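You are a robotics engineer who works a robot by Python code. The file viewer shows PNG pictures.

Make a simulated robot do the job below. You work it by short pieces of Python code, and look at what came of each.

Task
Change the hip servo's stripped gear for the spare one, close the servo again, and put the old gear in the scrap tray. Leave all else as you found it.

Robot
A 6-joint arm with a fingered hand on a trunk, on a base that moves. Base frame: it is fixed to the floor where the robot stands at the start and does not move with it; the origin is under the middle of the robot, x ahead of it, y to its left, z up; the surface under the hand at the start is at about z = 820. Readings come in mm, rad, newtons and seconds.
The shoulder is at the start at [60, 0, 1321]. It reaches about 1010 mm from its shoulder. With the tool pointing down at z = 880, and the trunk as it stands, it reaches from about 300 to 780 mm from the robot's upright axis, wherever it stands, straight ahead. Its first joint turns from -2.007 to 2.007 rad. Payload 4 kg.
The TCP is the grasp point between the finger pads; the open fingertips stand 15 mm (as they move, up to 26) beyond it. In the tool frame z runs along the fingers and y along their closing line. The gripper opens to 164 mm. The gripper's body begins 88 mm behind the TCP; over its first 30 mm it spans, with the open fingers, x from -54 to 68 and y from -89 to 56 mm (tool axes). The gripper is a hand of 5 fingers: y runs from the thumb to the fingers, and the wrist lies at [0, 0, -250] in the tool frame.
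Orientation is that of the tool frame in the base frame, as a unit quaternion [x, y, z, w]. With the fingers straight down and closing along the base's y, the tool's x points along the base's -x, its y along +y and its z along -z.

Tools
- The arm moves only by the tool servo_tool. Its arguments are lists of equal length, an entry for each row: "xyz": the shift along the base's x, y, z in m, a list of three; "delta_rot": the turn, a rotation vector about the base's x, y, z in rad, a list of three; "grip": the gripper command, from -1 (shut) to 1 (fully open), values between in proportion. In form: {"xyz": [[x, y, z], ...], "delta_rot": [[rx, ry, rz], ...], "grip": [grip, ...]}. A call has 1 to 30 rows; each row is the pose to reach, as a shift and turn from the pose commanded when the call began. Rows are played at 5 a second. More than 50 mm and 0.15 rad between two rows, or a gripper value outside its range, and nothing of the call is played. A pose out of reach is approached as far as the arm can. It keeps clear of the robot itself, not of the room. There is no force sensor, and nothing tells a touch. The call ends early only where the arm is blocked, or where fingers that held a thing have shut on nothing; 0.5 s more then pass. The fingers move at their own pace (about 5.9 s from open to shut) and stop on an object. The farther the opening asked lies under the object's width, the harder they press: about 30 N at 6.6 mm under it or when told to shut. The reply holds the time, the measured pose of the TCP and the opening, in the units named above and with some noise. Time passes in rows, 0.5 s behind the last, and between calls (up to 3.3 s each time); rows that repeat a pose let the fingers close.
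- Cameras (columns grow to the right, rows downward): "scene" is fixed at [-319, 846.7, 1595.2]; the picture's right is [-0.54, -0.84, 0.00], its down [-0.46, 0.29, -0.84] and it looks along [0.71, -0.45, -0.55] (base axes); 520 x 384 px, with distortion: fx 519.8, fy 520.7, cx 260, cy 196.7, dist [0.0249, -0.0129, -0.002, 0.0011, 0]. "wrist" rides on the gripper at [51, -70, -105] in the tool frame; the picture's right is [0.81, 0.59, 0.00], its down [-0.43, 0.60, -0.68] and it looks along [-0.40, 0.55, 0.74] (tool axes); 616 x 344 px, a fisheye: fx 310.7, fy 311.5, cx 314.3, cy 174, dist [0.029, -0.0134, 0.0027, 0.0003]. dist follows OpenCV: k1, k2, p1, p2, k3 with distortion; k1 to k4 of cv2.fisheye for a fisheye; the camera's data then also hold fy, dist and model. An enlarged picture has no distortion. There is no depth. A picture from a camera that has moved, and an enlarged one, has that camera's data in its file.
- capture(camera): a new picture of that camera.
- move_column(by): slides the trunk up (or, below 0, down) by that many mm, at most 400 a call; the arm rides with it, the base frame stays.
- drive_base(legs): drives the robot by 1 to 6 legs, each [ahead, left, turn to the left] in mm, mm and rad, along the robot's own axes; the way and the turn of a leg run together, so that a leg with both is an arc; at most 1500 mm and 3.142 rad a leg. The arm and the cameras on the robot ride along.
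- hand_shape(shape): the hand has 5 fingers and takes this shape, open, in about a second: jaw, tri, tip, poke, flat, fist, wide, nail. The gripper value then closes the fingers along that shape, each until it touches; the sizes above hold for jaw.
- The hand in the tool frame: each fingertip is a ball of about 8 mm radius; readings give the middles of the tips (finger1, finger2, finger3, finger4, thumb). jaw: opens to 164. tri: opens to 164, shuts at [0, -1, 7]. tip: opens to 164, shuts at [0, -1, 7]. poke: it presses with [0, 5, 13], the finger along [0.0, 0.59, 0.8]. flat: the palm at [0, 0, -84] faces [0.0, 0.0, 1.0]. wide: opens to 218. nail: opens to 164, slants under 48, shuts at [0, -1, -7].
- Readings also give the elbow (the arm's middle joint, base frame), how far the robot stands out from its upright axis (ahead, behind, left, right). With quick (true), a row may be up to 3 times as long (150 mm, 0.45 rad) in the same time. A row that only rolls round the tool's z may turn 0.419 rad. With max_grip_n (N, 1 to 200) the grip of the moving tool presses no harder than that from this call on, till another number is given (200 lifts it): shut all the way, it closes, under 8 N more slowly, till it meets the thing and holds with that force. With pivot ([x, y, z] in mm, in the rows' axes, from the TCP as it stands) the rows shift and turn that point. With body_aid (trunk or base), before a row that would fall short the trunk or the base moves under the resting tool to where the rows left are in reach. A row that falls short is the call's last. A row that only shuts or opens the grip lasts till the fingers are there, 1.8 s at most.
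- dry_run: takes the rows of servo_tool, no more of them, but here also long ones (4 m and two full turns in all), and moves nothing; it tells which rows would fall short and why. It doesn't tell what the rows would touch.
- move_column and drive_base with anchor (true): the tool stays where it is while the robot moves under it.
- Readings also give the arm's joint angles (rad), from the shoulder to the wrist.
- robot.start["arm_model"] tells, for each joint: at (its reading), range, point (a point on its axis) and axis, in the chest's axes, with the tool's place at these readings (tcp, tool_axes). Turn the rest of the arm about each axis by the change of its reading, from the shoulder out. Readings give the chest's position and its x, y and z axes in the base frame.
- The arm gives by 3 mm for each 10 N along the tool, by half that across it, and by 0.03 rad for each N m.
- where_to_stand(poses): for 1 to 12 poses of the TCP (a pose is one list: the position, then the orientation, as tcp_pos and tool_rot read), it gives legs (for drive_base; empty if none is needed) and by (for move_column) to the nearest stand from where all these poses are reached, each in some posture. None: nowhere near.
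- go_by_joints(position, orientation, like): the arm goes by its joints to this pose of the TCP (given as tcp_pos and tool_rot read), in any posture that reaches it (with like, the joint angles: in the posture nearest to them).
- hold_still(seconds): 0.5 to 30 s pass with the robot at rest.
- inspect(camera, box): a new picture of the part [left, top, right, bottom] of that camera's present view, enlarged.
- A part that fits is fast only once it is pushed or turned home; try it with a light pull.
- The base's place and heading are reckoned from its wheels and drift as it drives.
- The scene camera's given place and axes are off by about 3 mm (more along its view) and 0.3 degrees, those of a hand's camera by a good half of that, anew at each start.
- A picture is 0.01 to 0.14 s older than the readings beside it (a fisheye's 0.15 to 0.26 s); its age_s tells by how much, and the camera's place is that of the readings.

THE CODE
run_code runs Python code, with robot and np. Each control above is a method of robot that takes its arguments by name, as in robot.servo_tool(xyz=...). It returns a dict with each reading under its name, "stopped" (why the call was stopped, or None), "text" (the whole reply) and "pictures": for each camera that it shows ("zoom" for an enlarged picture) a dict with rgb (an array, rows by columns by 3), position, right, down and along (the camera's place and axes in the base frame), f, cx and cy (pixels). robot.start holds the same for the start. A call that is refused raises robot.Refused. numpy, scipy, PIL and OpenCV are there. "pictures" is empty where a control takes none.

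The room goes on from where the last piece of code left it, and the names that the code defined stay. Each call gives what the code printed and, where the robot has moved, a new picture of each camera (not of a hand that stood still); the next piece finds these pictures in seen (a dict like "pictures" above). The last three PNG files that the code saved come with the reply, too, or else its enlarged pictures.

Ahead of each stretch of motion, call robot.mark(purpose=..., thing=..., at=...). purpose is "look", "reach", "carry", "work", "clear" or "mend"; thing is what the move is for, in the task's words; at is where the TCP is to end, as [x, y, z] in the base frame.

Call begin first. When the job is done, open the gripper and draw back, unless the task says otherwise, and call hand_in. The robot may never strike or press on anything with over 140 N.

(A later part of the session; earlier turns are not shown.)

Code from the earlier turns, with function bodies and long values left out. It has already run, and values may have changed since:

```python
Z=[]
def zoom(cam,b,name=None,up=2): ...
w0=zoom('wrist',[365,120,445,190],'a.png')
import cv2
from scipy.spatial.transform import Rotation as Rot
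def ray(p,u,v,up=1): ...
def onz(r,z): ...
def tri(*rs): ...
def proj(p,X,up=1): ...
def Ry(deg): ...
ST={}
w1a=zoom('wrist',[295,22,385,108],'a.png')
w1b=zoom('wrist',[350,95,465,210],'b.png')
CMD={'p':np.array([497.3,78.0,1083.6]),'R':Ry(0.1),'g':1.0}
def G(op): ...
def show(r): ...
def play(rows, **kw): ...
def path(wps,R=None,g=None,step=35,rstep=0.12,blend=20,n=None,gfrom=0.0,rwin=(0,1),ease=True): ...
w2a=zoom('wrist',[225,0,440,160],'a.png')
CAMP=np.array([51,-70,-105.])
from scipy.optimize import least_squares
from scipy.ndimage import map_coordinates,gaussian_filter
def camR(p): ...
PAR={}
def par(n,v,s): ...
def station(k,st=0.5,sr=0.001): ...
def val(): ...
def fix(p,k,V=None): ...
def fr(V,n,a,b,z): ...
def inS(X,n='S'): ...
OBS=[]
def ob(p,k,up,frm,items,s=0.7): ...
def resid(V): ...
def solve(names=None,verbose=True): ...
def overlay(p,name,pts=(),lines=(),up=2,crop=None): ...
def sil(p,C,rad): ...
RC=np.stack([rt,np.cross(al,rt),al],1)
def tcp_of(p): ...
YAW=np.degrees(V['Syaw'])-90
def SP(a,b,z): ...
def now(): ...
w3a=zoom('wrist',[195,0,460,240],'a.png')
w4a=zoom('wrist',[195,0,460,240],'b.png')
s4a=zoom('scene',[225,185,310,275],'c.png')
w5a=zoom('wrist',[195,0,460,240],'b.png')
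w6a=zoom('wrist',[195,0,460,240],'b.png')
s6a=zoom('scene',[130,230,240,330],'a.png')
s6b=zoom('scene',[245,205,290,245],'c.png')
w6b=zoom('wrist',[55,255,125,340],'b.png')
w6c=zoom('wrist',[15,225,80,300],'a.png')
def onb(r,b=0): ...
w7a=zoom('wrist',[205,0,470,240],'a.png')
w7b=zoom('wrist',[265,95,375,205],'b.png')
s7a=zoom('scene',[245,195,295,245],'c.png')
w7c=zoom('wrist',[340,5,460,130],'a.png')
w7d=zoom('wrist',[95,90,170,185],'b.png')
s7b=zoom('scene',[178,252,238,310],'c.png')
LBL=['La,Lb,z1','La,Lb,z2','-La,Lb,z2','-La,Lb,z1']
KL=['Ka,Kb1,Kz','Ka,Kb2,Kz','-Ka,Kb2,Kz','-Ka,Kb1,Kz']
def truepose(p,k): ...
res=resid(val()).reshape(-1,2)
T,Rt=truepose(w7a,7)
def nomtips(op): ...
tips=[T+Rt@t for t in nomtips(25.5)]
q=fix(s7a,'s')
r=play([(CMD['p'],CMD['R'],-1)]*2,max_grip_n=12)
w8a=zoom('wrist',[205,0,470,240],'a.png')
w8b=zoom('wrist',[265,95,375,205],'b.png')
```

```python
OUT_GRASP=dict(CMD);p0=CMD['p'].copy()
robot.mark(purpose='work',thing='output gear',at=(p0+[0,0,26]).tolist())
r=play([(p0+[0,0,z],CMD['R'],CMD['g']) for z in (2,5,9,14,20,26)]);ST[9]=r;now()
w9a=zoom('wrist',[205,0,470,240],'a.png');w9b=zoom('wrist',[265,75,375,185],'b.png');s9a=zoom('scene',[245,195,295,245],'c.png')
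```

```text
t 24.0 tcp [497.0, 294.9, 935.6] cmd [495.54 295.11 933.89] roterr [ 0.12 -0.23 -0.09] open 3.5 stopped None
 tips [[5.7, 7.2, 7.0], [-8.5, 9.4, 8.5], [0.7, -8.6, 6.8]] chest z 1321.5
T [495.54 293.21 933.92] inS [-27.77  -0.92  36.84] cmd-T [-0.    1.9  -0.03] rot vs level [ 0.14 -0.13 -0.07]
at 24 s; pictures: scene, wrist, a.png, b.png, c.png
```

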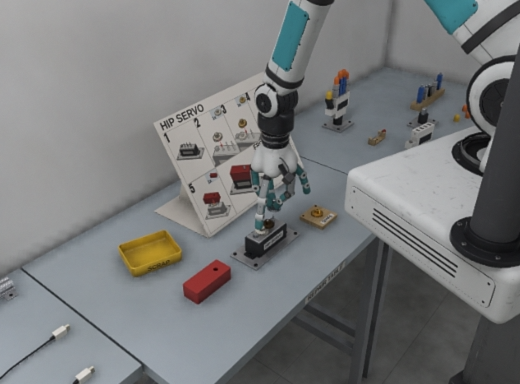

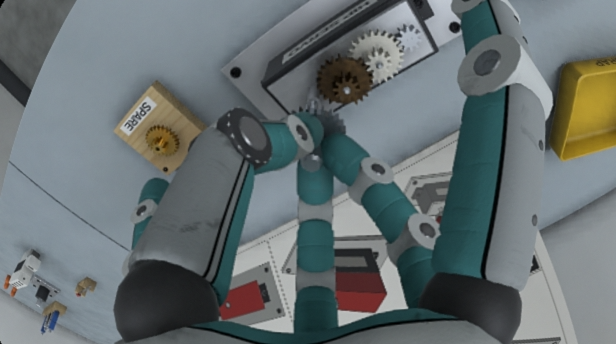

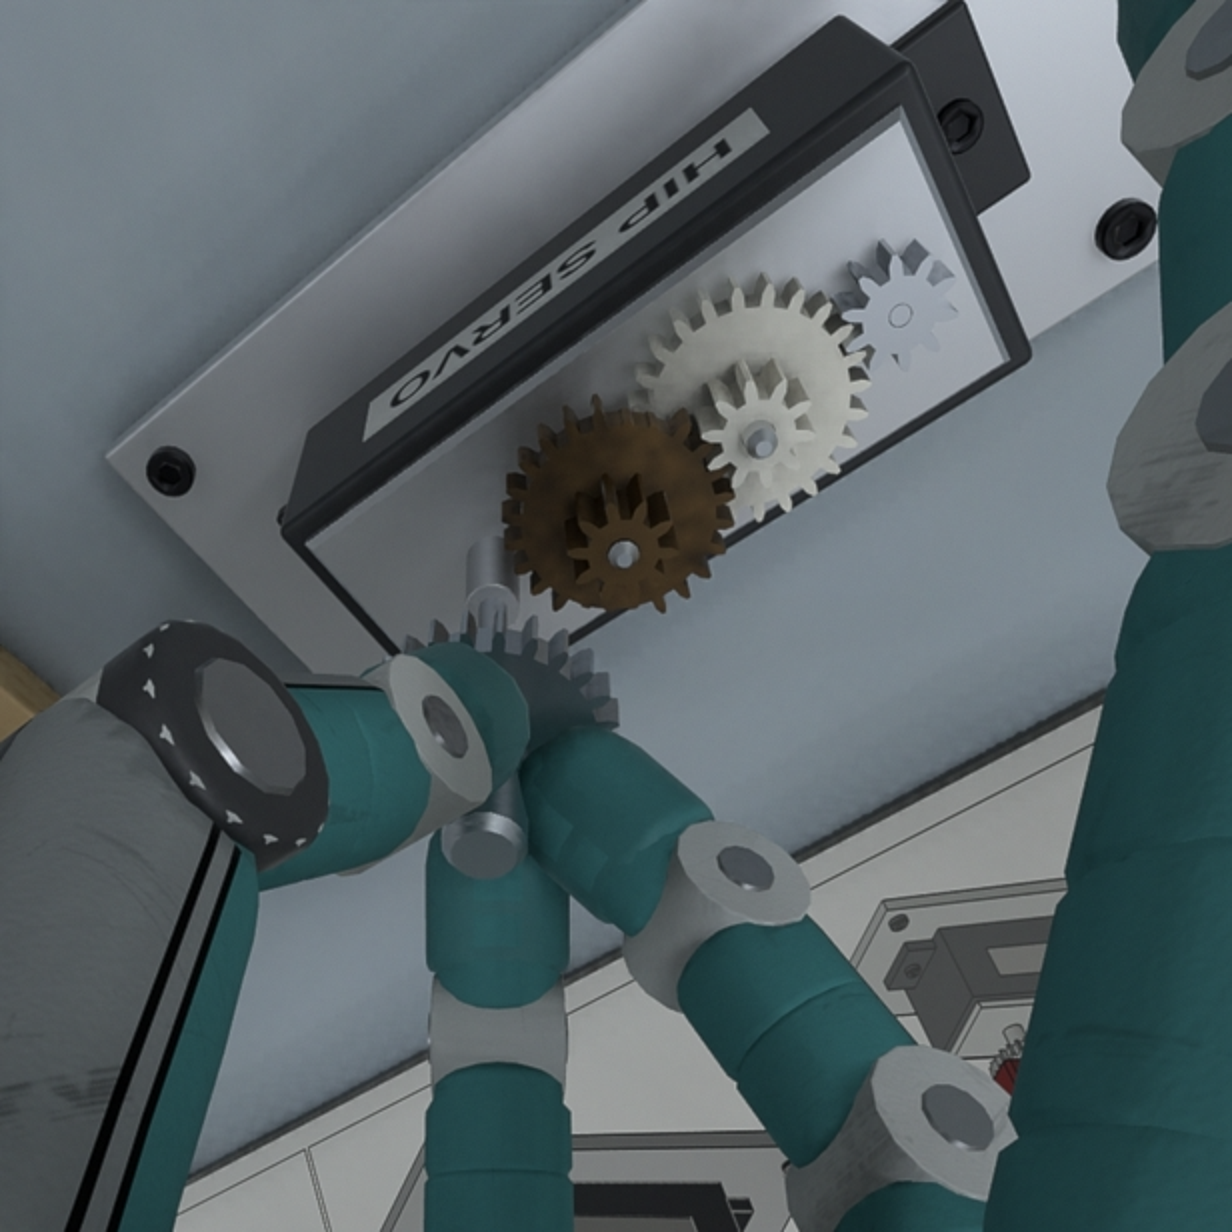

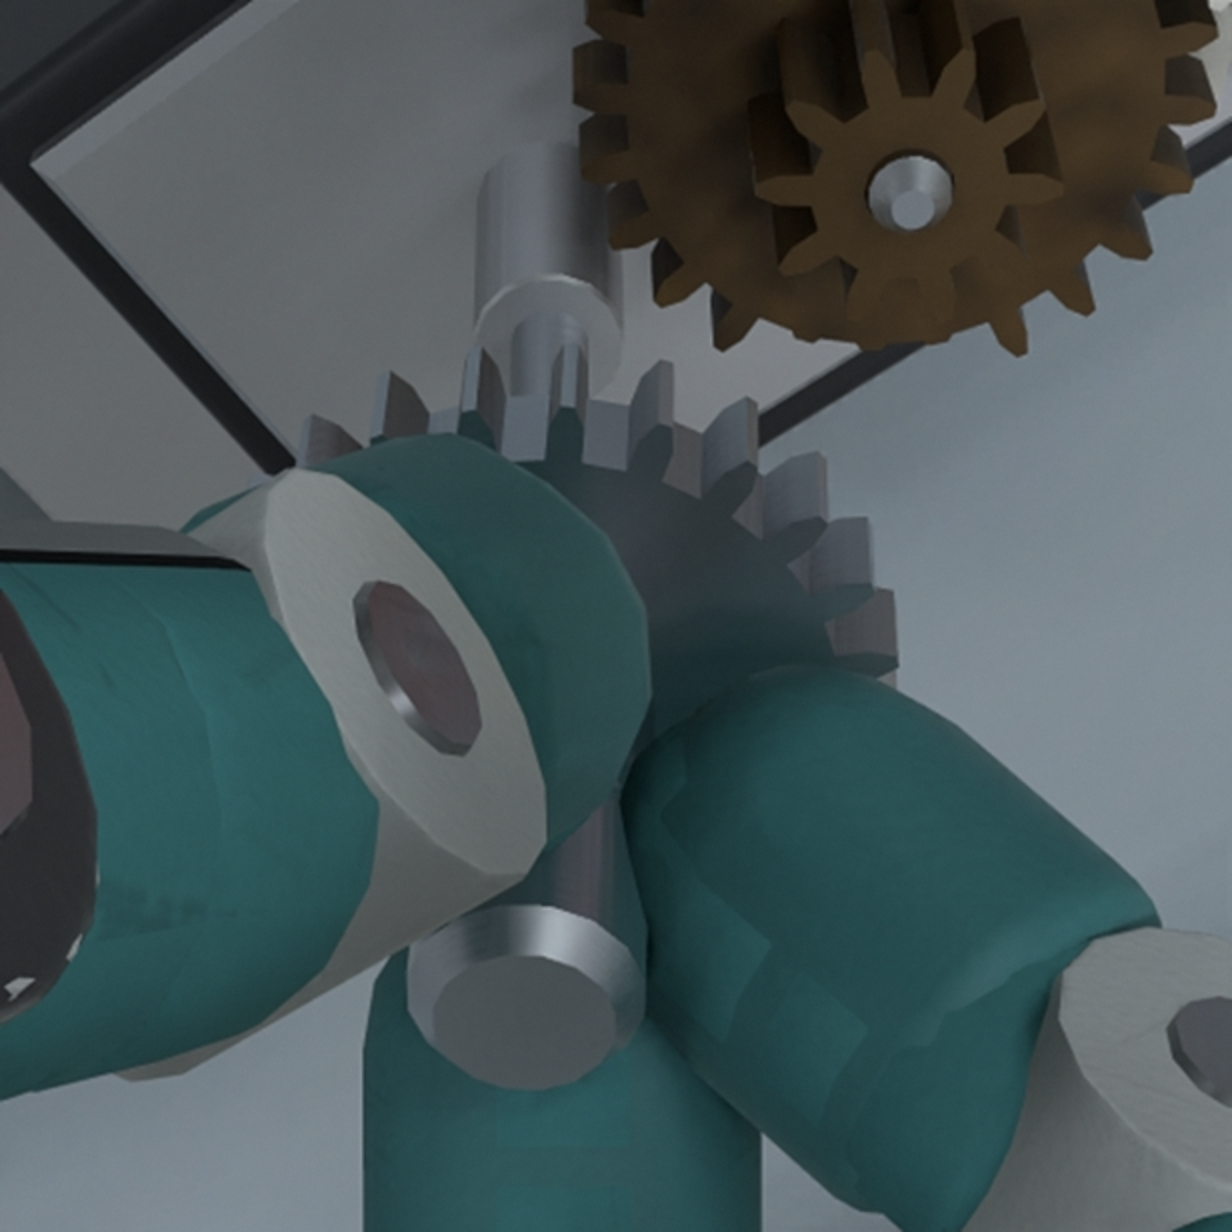

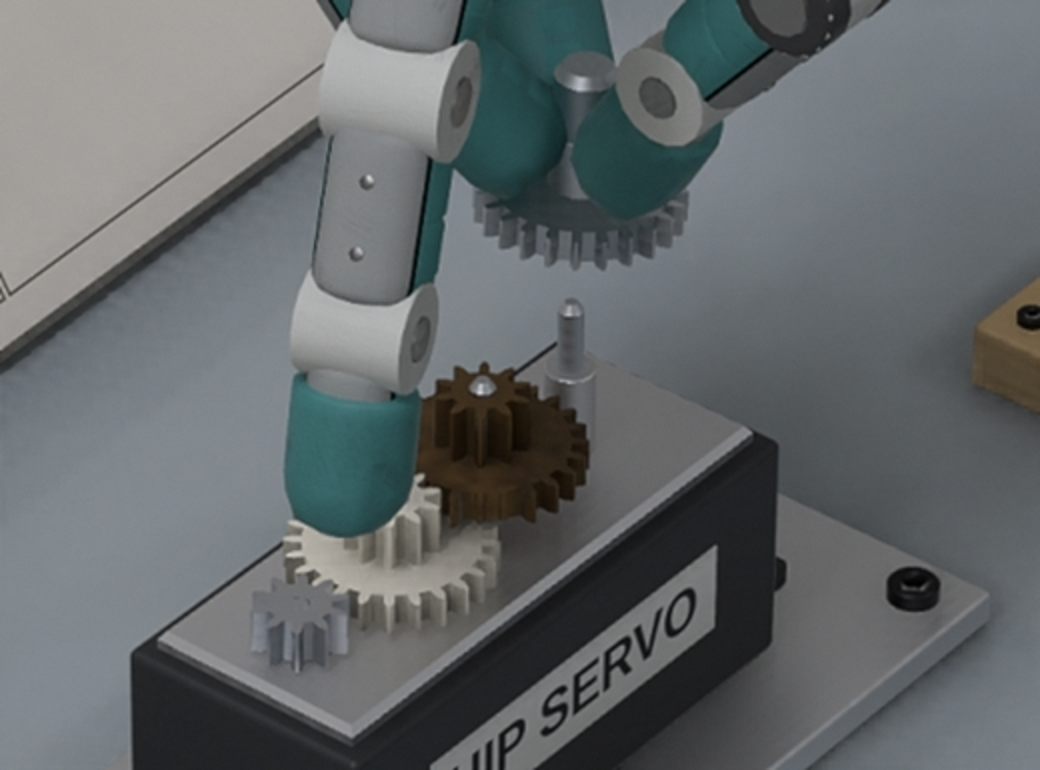

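```python
station(8,np.array([.8,.8,1.2]),0.0015);station(9,np.array([.8,.8,1.2]),0.0015)
ob(w9a,9,2,'S',list(zip(LBL,[(751,107),(771,133),(362,442),(370,399)]))+[('am,0,zm',(900,316)),('sa_,sb_,sz',(1129,232)),('-sa_,-sb_,sz',(169,474)),('-Lp,-Wp,zp',(106,459)),('Ld,-Wd,zd',(899,121)),('Ld,Wd,zd',(1005,360))])
ob(w9b,9,2,'S',[('ab,0,zbp',(913,209)),('-Ld,-Wd,zd',(57,176))],1)
ob(w8a,8,2,'S',list(zip(LBL,[(781,156),(805,188),(347,521),(356,472)]))+[('am,0,zm',(954,397)),('sa_,sb_,sz',(1196,287)),('-sa_,-sb_,sz',(138,545)),('-Lp,-Wp,zp',(69,527)),('Ld,-Wd,zd',(955,179)),('Ld,Wd,zd',(1068,442))])
ob(w8b,8,2,'S',[('ab,0,zbp',(960,286))],1)
ob(s9a,'s',2,'S',[('ab,0,zbp',(483,379)),('am,0,zm',(300,604)),(LBL[2],(718,545)),(LBL[3],(715,631)),('Ld,-Wd,zd',(353,726)),('-sa_,-sb_,sz',(914,581))],0.7)
solve(verbose=['S','Syaw','B','sa','ab','aw','am','t8','t9','Ld','Wd','zd'])
def gray(p): return cv2.cvtColor(np.ascontiguousarray(p['rgb']),cv2.COLOR_RGB2GRAY).astype(float)
LM=[]
def addlm(p,k,frm,e,plane,h):
    V=val();q=fix(p,k);c=np.array(eval(e,{},V),float);g=np.linspace(-h,h,25);A,Bq=np.meshgrid(g,g);m=(A**2+Bq**2)<=h*h*1.01;A=A[m];Bq=Bq[m]
    off=np.stack([A,Bq,0*A],1) if plane=='z' else np.stack([A,0*A,Bq],1)
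    X=np.array([fr(V,frm,*(c+o)) for o in off]);uv=proj(q,X)
    t=map_coordinates(gaussian_filter(gray(p),0.6),[uv[:,1],uv[:,0]],order=1)
    LM.append((e,fr(V,frm,*c),X,(t-t.mean())/np.linalg.norm(t-t.mean())))
for e in LBL+['20,Lb,-50','-20,Lb,-50','0,Lb,-50']: addlm(w8a,8,'S',e,'b',6)
addlm(w7c,7,'S','am,0,zm','z',3.5);addlm(w7c,7,'S','Ld,-Wd,zd','z',3);addlm(w7c,7,'S','Ld,Wd,zd','z',2);addlm(w9a,9,'S','-Ld,-Wd,zd','z',3)
addlm(w9a,9,'S','sa_,sb_,sz-1.5','z',6);addlm(w9a,9,'S','-sa_,-sb_,sz-1.5','z',6.5);addlm(w9a,9,'S','-Lp,-Wp,zp','z',5);addlm(w5a,5,'S','Lp,Wp,zp','z',5)
addlm(w7c,7,'S','aw,0,zwp-1','z',2.6)
for e in KL+['10,-26,Kz','-10,-26,Kz']: addlm(w7d,7,'B',e,'z',3.2 if 'Ka' in e else 5)
for e in ['Bs,Bs,Bz-1','-Bs,Bs,Bz-1']: addlm(w1a,1,'B',e,'z',4.5)
def match(p,k,rad_mm=4):
    q=fix(p,k);I=gaussian_filter(gray(p),0.6);H,W=I.shape;out=[]
    for e,C,X,t in LM:
        dep=(C-q['position'])@q['along']
        if dep<20: continue
        uv=proj(q,X)
        if uv.min()<2 or uv[:,0].max()>W-3 or uv[:,1].max()>H-3: continue
        rad=rad_mm*q['f']/dep;best=np.zeros(2)
        for rr,n in ((rad,21),(rad/8,9),(rad/30,9),(0.15,7)):
            g=np.linspace(-rr,rr,n);D=np.stack(np.meshgrid(g,g),-1).reshape(-1,2)+best
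            S=map_coordinates(I,[uv[None,:,1]+D[:,1:2],uv[None,:,0]+D[:,0:1]],order=1,mode='nearest');S-=S.mean(1,keepdims=True)
            c=S@t/(np.linalg.norm(S,axis=1)+1e-6);best=D[c.argmax()]
        if c.max()>0.85: out.append((e,C,proj(q,C)[0]+best,c.max(),q['f']/dep))
    return out
def locate(ps,k,verbose=True):
    station(k,np.array([1.,1,1.5]),0.0015)
    for rad in (5,1.5):
        M=[(p,m) for p in ps for m in match(p,k,rad)]
        def f(x):
            PAR[f't{k}'][0]=x[:3].copy();PAR[f'r{k}'][0]=x[3:].copy();V=val();qs={id(p):fix(p,k,V) for p in ps}
            return np.concatenate([(proj(qs[id(p)],m[1])[0]-m[2])/m[4]/0.12 for p,m in M]+[x[:3]/1.5,x[3:]/0.0015])
        s=least_squares(f,np.r_[PAR[f't{k}'][0],PAR[f'r{k}'][0]],x_scale=[1,1,1,.005,.005,.005],loss='soft_l1');s=least_squares(f,s.x,x_scale=[1,1,1,.005,.005,.005],loss='cauchy',f_scale=1.5);e=f(s.x)[:-6].reshape(-1,2)*0.12
    T,Rt=truepose(ps[0],k)
    if verbose: print(f'st{k}: n',len(M),'med err',np.round(np.median(np.linalg.norm(e,axis=1)),3),'TCP inS',inS(T),'cmd inS',inS(CMD['p']),'read inS',inS(tcp_of(ps[0])[0]),'rot',np.degrees((Rot.from_matrix(Rt)*Ry(YAW).inv()).as_rotvec()))
    return T,Rt
for k,ps in ((3,[w3a]),(4,[w4a]),(5,[w5a]),(7,[w7a,w7c,w7d]),(8,[w8a]),(9,[w9a,w9b])):
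    print('BA',inS(truepose(ps[0],k)[0]));locate(ps,100+k)
a=onz(ray(fix(s7b,'s'),386,697,2),819);print('cover corner now',inS(a),'held',inS(onz(ray(fix(s6a,'s'),620,571,2),819)))
print(inS(truepose(w6a,6)[0]),onb(ray(fix(s9a,'s'),571,301,2)),onb(ray(fix(s9a,'s'),570,368,2)))
```

```text
S [487.6172, 319.5526, 897.0662] +- [0.3643, 0.3587, 0.5703]
Syaw [0.326] +- [0.0018]
B [508.8567, 147.1353, 830.7332] +- [0.5092, 0.5159, 0.6917]
sa [-26.4918] +- [0.1185]
aw [16.4427] +- [0.0971]
ab [-5.0968] +- [0.0759]
am [37.9795] +- [0.1082]
Ld [47.5942] +- [0.1191]
Wd [17.571] +- [0.0638]
zd [-29.1943] +- [0.154]
t8 [-0.6597, -0.0328, 0.7496] +- [0.3546, 0.3532, 0.4751]
t9 [0.0961, 1.454, -0.6553] +- [0.3676, 0.3788, 0.4801]
rms 0.6804124170614663 max 2.794581935445611
BA [ 1.33  3.11 -4.63]
st103: n 6 med err 0.041 TCP inS [ 1.4   3.12 -4.44] cmd inS [-25.69  -0.33  36.83] read inS [-0.21  2.17 -6.71] rot [-0.16  0.1   0.02]
BA [ 0.88  3.09 -7.25]
st104: n 5 med err 0.014 TCP inS [ 0.94  3.07 -7.03] cmd inS [-25.69  -0.33  36.83] read inS [ 0.72  3.42 -7.08] rot [-0.14  0.27 -0.  ]
BA [ 0.83  3.49 49.91]
st105: n 10 med err 0.041 TCP inS [ 0.58  3.78 49.49] cmd inS [-25.69  -0.33  36.83] read inS [ 1.61  3.04 52.57] rot [-0.08  0.04  0.03]
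BA [-26.11  -0.13  10.19]
st107: n 24 med err 0.032 TCP inS [-26.11  -0.16  10.21] cmd inS [-25.69  -0.33  36.83] read inS [-25.55   0.4    9.73] rot [ 0.07 -0.22 -0.07]
BA [-25.35  -0.49  10.28]
st108: n 14 med err 0.043 TCP inS [-25.33  -0.58  10.52] cmd inS [-25.69  -0.33  36.83] read inS [-25.52   0.23   9.58] rot [ 0.1  -0.17 -0.04]
BA [-26.06  -0.24  36.25]
st109: n 15 med err 0.057 TCP inS [-25.99  -0.1   36.14] cmd inS [-25.69  -0.33  36.83] read inS [-27.49  -0.93  36.86] rot [ 0.12 -0.15 -0.03]
cover corner now [239.57 -11.41 -78.07] held [238.77 -10.59 -78.07]
[190.4   12.56 -51.01] [-26.34   0.    -2.12] [-26.4    0.   -14.52]
at 24 s; pictures: none, as the robot has not moved
```

```python
op=SP(-106,-64,-55)
robot.mark(purpose='carry',thing='output gear',at=op.tolist())
rows=path([SP(-104,-62,37),op+[0,0,6]],step=24,blend=40)
rows+=[(op+[0,0,2],CMD['R'],CMD['g']),(op,CMD['R'],CMD['g'])]
r=play(rows);ST[10]=r
w10a=zoom('wrist',[205,0,470,240],'a.png');w10b=zoom('wrist',[265,75,375,185],'b.png');s10a=zoom('scene',[285,205,335,255],'c.png')
locate([w10a],10)
```

```text
t 26.7 tcp [464.4, 199.1, 845.2] cmd [460.93 198.64 842.07] roterr [ 0.12 -0.23 -0.09] open 3.4 stopped None
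 tips [[5.2, 8.0, 7.0], [-6.3, 10.7, 6.7], [0.7, -8.6, 6.8]] chest z 1321.9
st10: n 2 med err 0.024 TCP inS [-107.21  -63.6   -51.6 ] cmd inS [-106.  -64.  -55.] read inS [-108.82  -62.43  -52.65] rot [ 0.08 -0.17 -0.07]
at 27 s; pictures: scene, wrist, a.png, b.png, c.png
```

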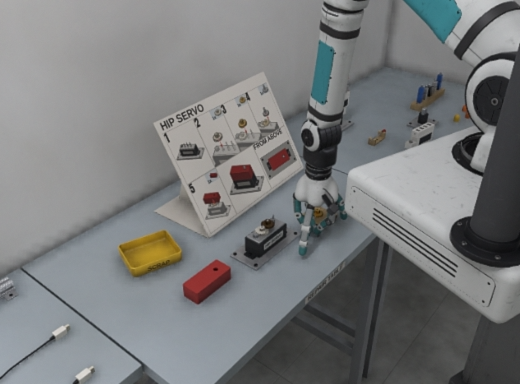

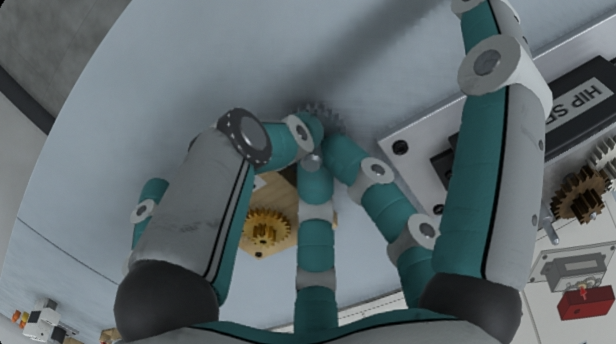

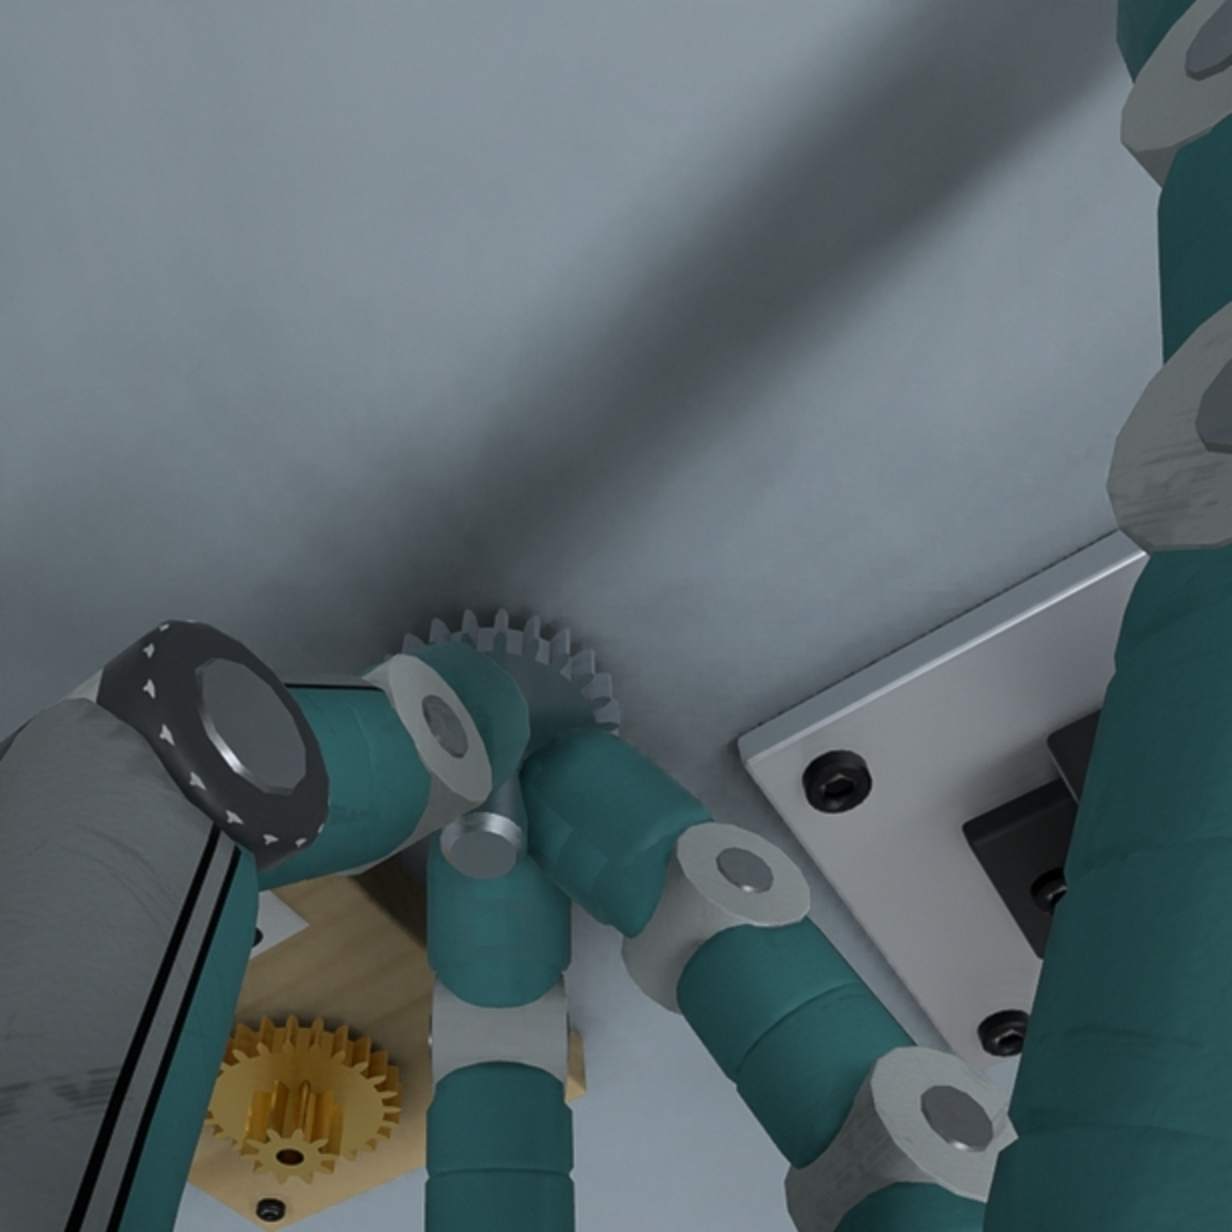

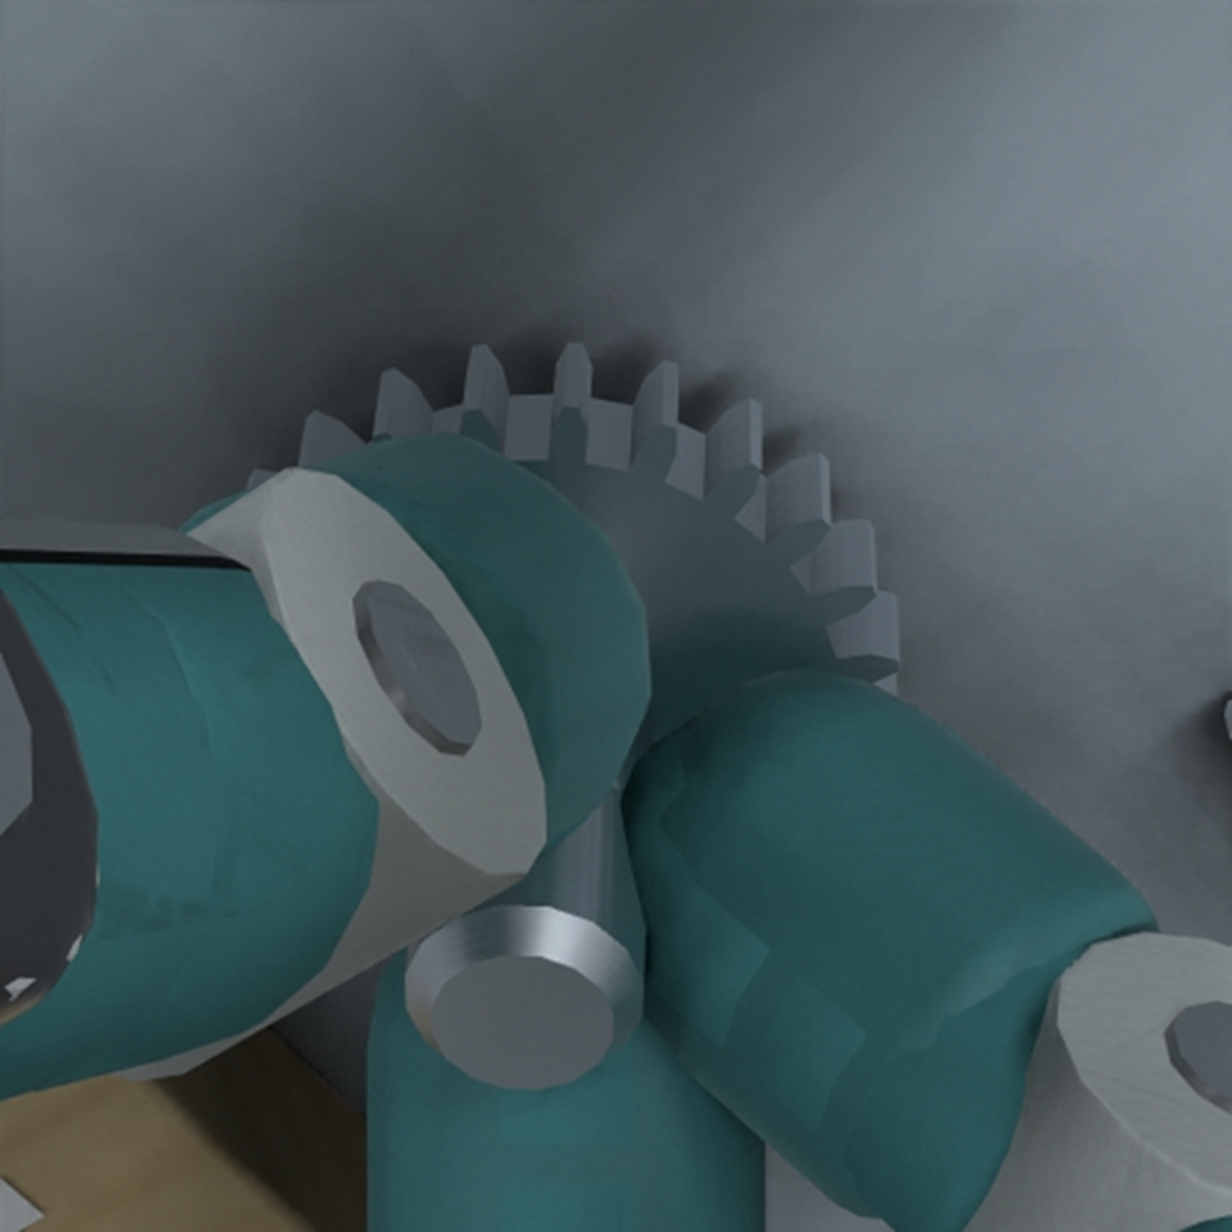

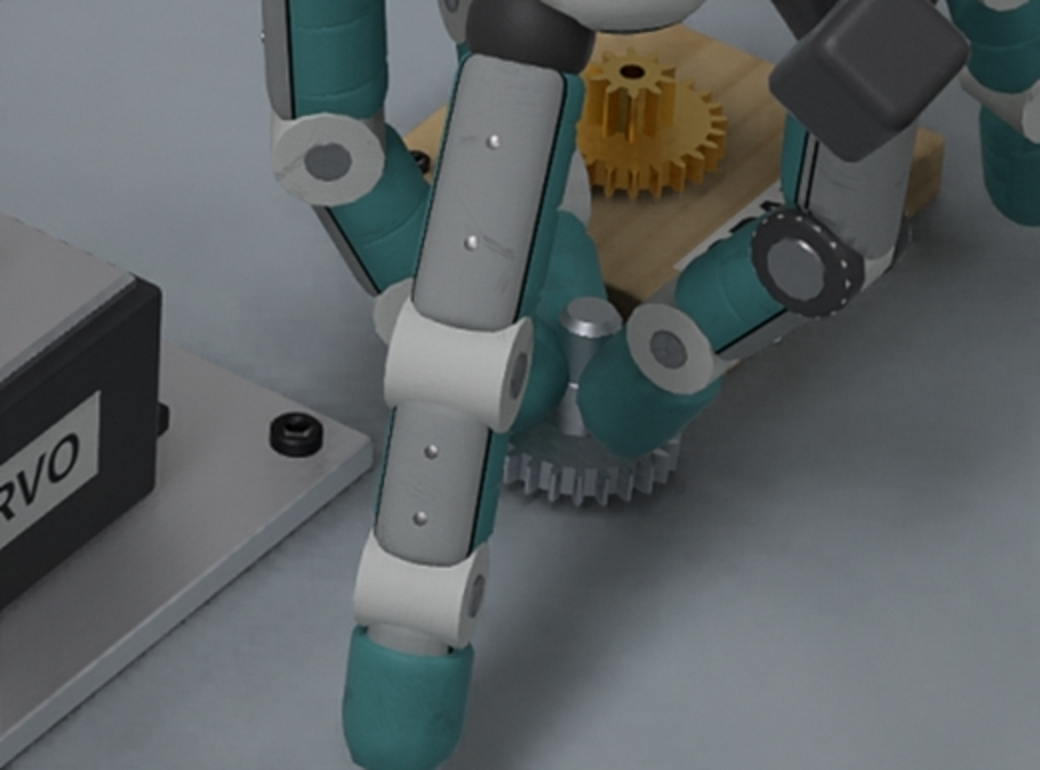

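```python
w10c=zoom('wrist',[520,50,616,200]);w10d=zoom('wrist',[225,165,310,270])
locate([w10a,w10c,w10d],10)
def SR(): y=val()['Syaw'];return np.array([[-np.sin(y),np.cos(y),0],[np.cos(y),np.sin(y),0],[0,0,1]]).T  # S->base (columns a,b,z)
def gpts(x,loc):
    # x: a,b,z of the underside's centre, lean toward a, lean toward b (deg), phase (deg from a toward b); loc: (radius, angle, height)
    loc=np.atleast_2d(np.array(loc,float));an=np.radians(loc[:,1]+x[5])
    P=np.stack([loc[:,0]*np.cos(an),loc[:,0]*np.sin(an),loc[:,2]],1)
    P=Rot.from_rotvec(np.radians([-x[4],x[3],0])).apply(P)+x[:3]
    return P@SR().T+val()['S']
def gfit(obs,x0,sig=(9,9,9,20,20,30)):
    def f(x): return np.concatenate([((proj(q,gpts(x,loc),2)-np.array(uv))/s).ravel() for q,loc,uv,s in obs]+[(x-x0)/np.array(sig)])
    x0=np.array(x0,float);s=least_squares(f,x0);sd=np.sqrt(np.diag(np.linalg.inv(s.jac.T@s.jac)))
    print('gear',s.x,'sd',sd,'rms',np.round(np.sqrt(np.mean(s.fun**2)),2));return s.x
q=fix(w7b,7)
for z,uvs in ((-9.2,[(470,150),(567,141),(667,155),(757,190),(912,396),(912,463),(890,540),(846,606),(783,661),(712,700),(376,692),(303,644),(247,581)]),(-14.2,[(472,86),(570,78),(668,92),(755,130)])):
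    for uv in uvs:
        X=inS(onz(ray(q,*uv,2),val()['S'][2]+z))-[-26.49,0,0];print(z,round(np.hypot(*X[:2]),2),round(np.degrees(np.arctan2(X[1],X[0])),1),end=' | ')
    print()
```

```text
st10: n 5 med err 0.055 TCP inS [-107.27  -63.55  -51.77] cmd inS [-106.  -64.  -55.] read inS [-108.82  -62.43  -52.65] rot [ 0.01 -0.19 -0.04]
-9.2 16.07 -66.6 | -9.2 16.11 -52.0 | -9.2 16.13 -36.9 | -9.2 16.19 -22.0 | -9.2 16.2 24.4 | -9.2 16.13 37.3 | -9.2 16.11 52.9 | -9.2 16.05 68.0 | -9.2 16.0 83.5 | -9.2 16.04 98.1 | -9.2 16.08 158.2 | -9.2 15.98 174.1 | -9.2 15.89 -169.9 | 
-14.2 16.25 -66.4 | -14.2 16.25 -51.5 | -14.2 16.31 -36.4 | -14.2 16.24 -21.5 |
at 27 s; pictures: 088_zoom.png, 089_zoom.png
```

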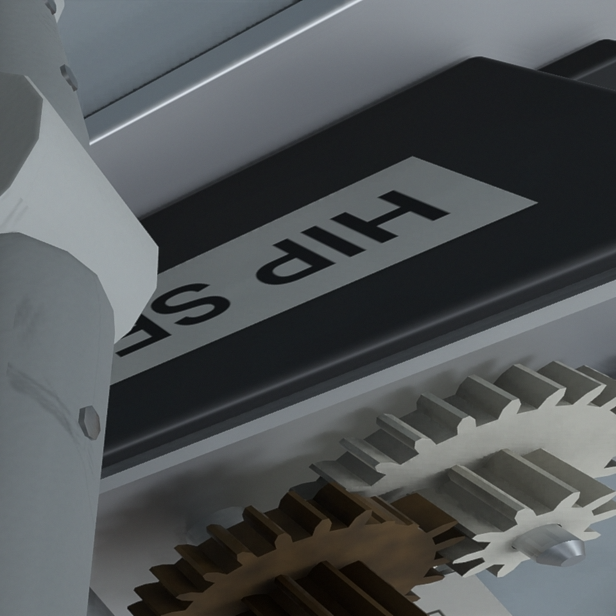

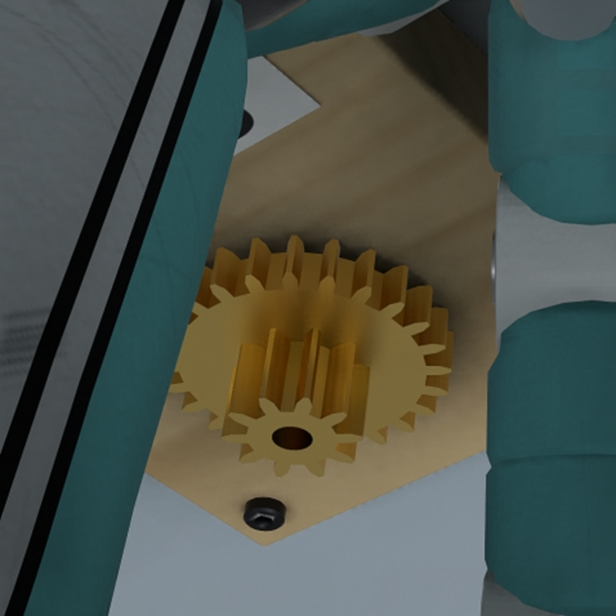

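```python
RW=16.15
x7=gfit([(fix(w7b,7),[(RW,15*i,5) for i in (-1,0,1,2,6,7,8,9,10)]+[(RW,15*i,0) for i in (-1,0,1,2)]+[(0,0,25.9)],[(470,150),(567,141),(667,155),(757,190),(912,463),(890,540),(846,606),(783,661),(712,700),(472,86),(570,78),(668,92),(755,130),(556,758)],2),(fix(s6b,'s'),[(0,0,25.9)],[(634,89)],1)],[-26,0,-14,0,0,-52])
x9=gfit([(fix(w9b,9),[(RW,15*i,5) for i in (-1,0,1,2,3,4,5)]+[(RW,15*i,0) for i in (-2,-1,0,1,2,3)]+[(0,0,25.9)],[(468,412),(566,408),(664,426),(751,464),(823,521),(872,588),(896,660),(386,373),(477,348),(572,344),(666,361),(750,398),(820,454),(525,1023)],2),(fix(s9a,'s'),[(0,0,25.9)],[(585,66)],1)],[-26,0,12,0,0,-52])
x10=gfit([(fix(w10b,10),[(RW,15*i,5) for i in (-1,0,1,2,3,4,5)]+[(RW,15*i,0) for i in (-2,-1,0,1,2,3)]+[(0,0,25.9)],[(471,411),(569,408),(667,426),(755,466),(826,523),(874,592),(898,664),(389,370),(480,346),(575,343),(670,361),(754,400),(823,456),(522,1022)],2),(fix(s10a,'s'),[(0,0,25.9)],[(591,310)],1)],[-107,-63,-76,0,0,-52])
```

```text
gear [-26.49   0.01 -14.41  -0.2    0.22 -51.64] sd [0.07 0.11 0.18 0.22 0.18 0.12] rms 0.64
gear [-26.9    0.2   12.96  -3.07  -0.06 -50.44] sd [0.08 0.13 0.25 0.36 0.35 0.27] rms 0.84
gear [-108.53  -62.33  -76.89   -4.05    0.57  -50.14] sd [0.08 0.14 0.25 0.38 0.35 0.28] rms 0.77
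at 27 s; pictures: none, as the robot has not moved
```

```python
OUT_PARK=dict(CMD)
robot.mark(purpose='clear',thing='output gear',at=(CMD['p']+[0,0,32]).tolist())
rows=[(CMD['p'],CMD['R'],G(25))]+[(CMD['p']+[0,0,z],CMD['R'],G(25)) for z in (5,16,32)]
r=play(rows)
w11a=zoom('wrist',[205,0,470,240]);w11b=zoom('wrist',[265,50,375,160]);w11c=zoom('wrist',[520,30,616,180]);w11d=zoom('wrist',[215,130,310,240])
tg=SP(-5.1,0,0.8)
robot.mark(purpose='reach',thing='stripped gear',at=tg.tolist())
r=play(path([SP(-100,-60,30),SP(-5.1,0,38),tg],step=22,blend=20));ST[12]=r
w12a=zoom('wrist',[205,0,470,240],'a.png');w12b=zoom('wrist',[265,85,375,195],'b.png');s12a=zoom('scene',[240,195,290,245],'c.png')
locate([w11a,w11c,w11d],11);locate([w12a,w12b],12)
```

```text
t 29.0 tcp [462.2, 199.3, 875.3] cmd [460.93 198.64 874.07] roterr [ 0.12 -0.23 -0.09] open 25.3 stopped None
 tips [[11.9, 15.5, 6.8], [-12.0, 16.8, 6.5], [0.1, -20.4, 6.4]] chest z 1321.8
t 31.8 tcp [490.6, 316.2, 898.2] cmd [489.25 314.72 897.87] roterr [ 0.09 -0.07 -0.09] open 25.3 stopped None
 tips [[11.9, 15.5, 6.8], [-12.0, 16.8, 6.5], [0.1, -20.4, 6.4]] chest z 1320.7
st11: n 9 med err 0.131 TCP inS [-106.85  -64.53  -22.4 ] cmd inS [-5.1  0.   0.8] read inS [-105.9   -64.21  -22.16] rot [-0.   -0.13 -0.11]
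st12: n 11 med err 0.051 TCP inS [-5.25 -0.4   1.77] cmd inS [-5.1  0.   0.8] read inS [-5.53 -0.26  1.94] rot [ 0.14 -0.12  0.03]
at 32 s; pictures: scene, wrist, a.png, b.png, c.png
```

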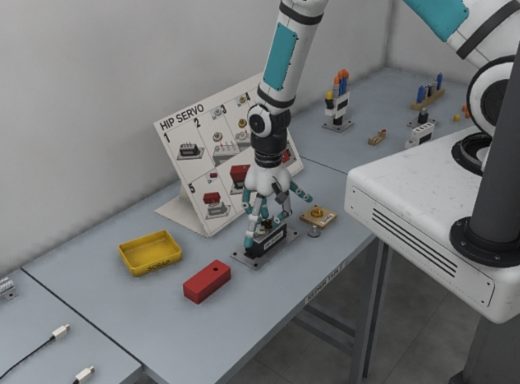

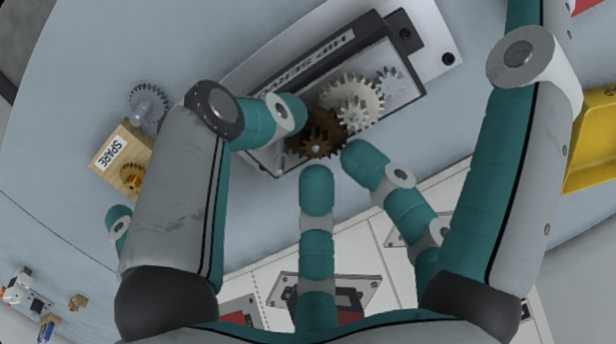

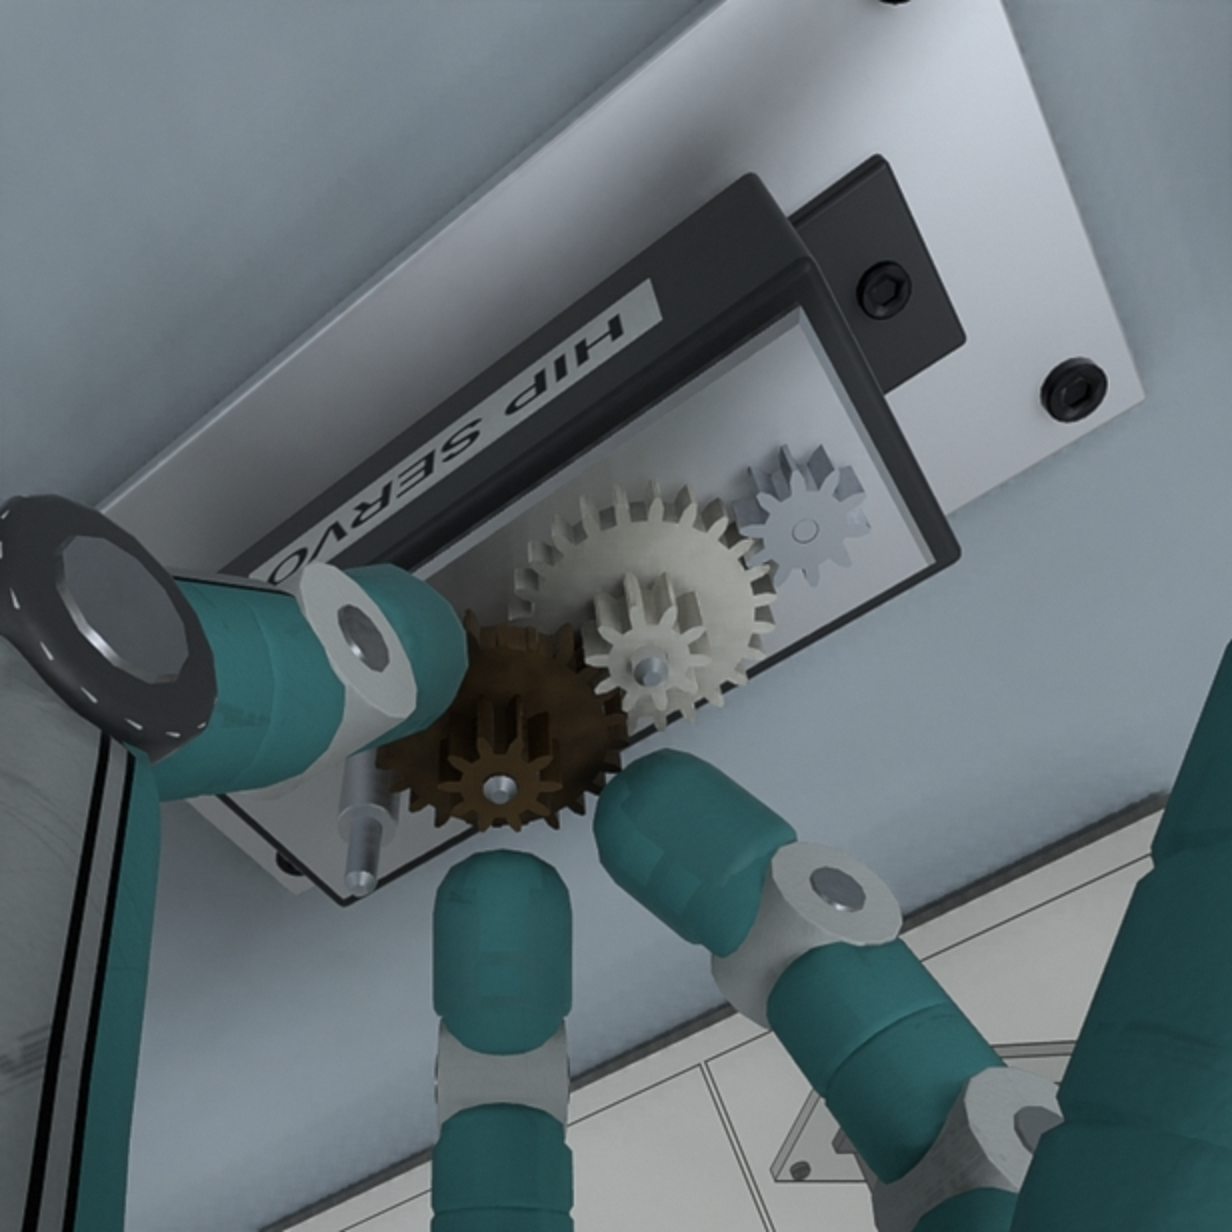

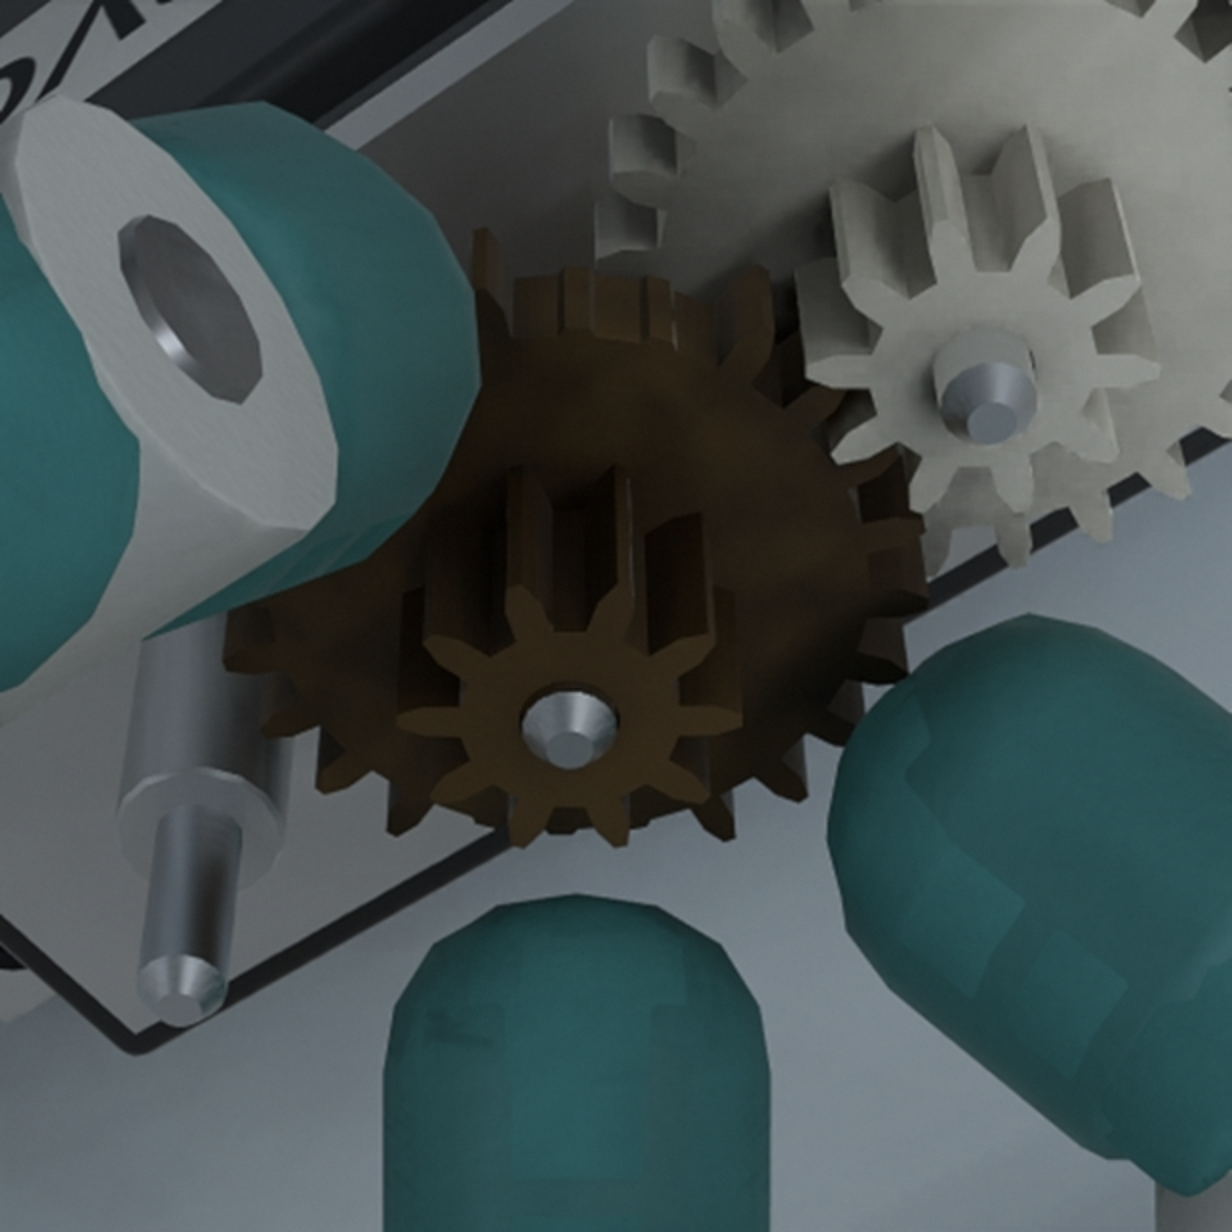

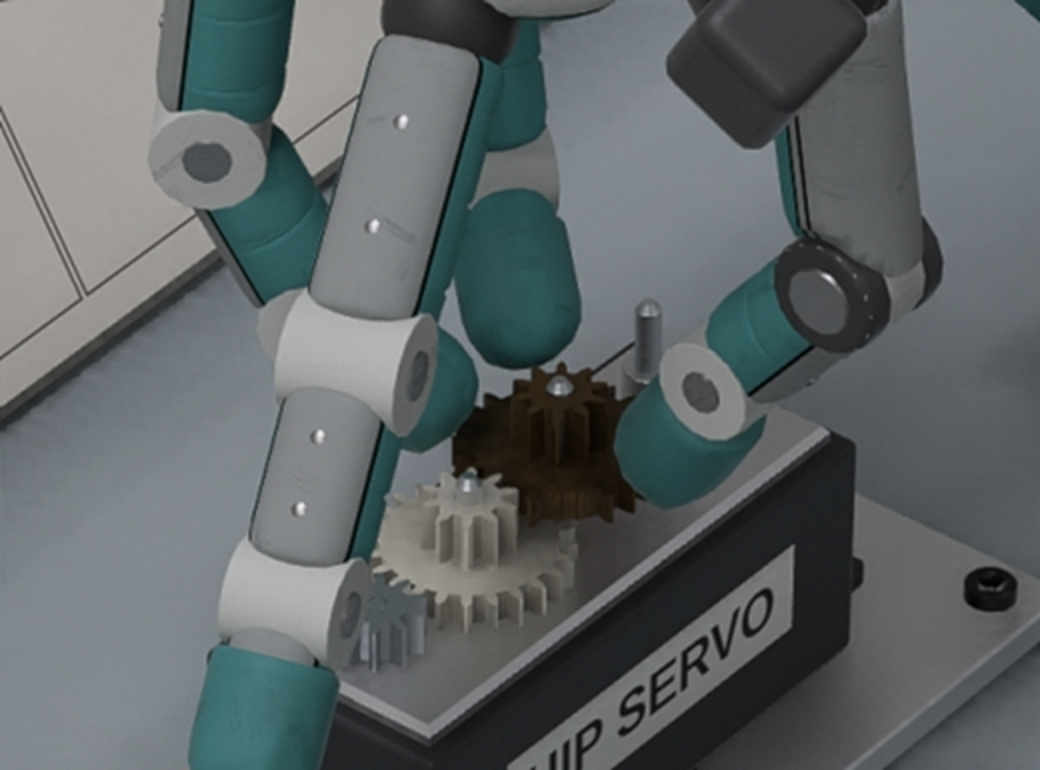

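```python
def polar(q,c,z,uvs,frm='S'):
    out=[]
    for uv in uvs:
        X=inS(onz(ray(q,*uv,2),val()['S'][2]+z))[:2]-c;out.append(X)
    out=np.array(out);print(z,[(round(float(np.hypot(*X)),2),round(float(np.degrees(np.arctan2(X[1],X[0]))),1)) for X in out],'mean',out.mean(0))
q=fix(w12b,12)
polar(q,[-5.08,0],-6.6,[(517,586),(620,586),(708,638),(741,717),(707,798),(622,845),(518,845),(435,799),(398,719),(428,640)])
polar(q,[16.44,0],-14.0,[(945,222),(1050,221),(1134,278),(1160,370),(1112,457),(1022,509),(920,509),(835,456),(806,370),(848,281)])
polar(q,[-5.08,0],-16.2,[(920,527),(926,599),(905,672),(805,794),(730,838),(395,833),(322,790),(264,729),(225,660)])
print(onb(ray(q,181,1004,2)))
tg=CMD['p']+SR()@[0.1,0.2,-2.5]
r=play([(tg,CMD['R'],G(25)),(tg,CMD['R'],-1),(tg,CMD['R'],-1)],max_grip_n=8);ST[13]=r
w13a=zoom('wrist',[205,0,470,240]);w13b=zoom('wrist',[265,85,375,195],'b.png');s13a=zoom('scene',[240,195,290,245],'c.png')
locate([w13a,w13b],13);
```

```text
-6.6 [(7.34, -71.1), (7.32, -37.2), (7.27, -0.5), (7.39, 34.9), (7.45, 71.5), (7.39, 107.2), (7.33, 143.7), (7.28, 179.3), (7.32, -143.4), (7.3, -108.3)] mean [0.03 0.  ]
-14.0 [(7.35, -71.0), (7.37, -37.4), (7.32, -1.3), (7.42, 35.6), (7.27, 71.9), (7.29, 107.7), (7.23, 143.2), (7.3, -178.9), (7.44, -143.3), (7.34, -107.8)] mean [ 0.03 -0.07]
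-16.2 [(15.97, 24.1), (16.2, 38.2), (16.23, 52.9), (16.42, 82.6), (16.59, 97.8), (16.46, 156.0), (16.4, 171.0), (16.2, -173.4), (16.15, -158.1)] mean [-2.82  7.07]
[-26.39   0.    -2.28]
t 33.7 tcp [492.4, 316.0, 898.1] cmd [489.41 314.88 895.37] roterr [ 0.28 -0.2  -0.09] open 12.0 stopped None
 tips [[8.5, 13.7, 8.2], [-7.1, 11.8, 7.4], [0.3, -14.8, 7.1]] chest z 1320.7
st13: n 11 med err 0.065 TCP inS [-5.33  0.84  0.42] cmd inS [-5.   0.2 -1.7] read inS [-4.88  1.41  0.06] rot [ 0.35 -0.17  0.03]
at 34 s; pictures: scene, wrist, b.png, c.png
```

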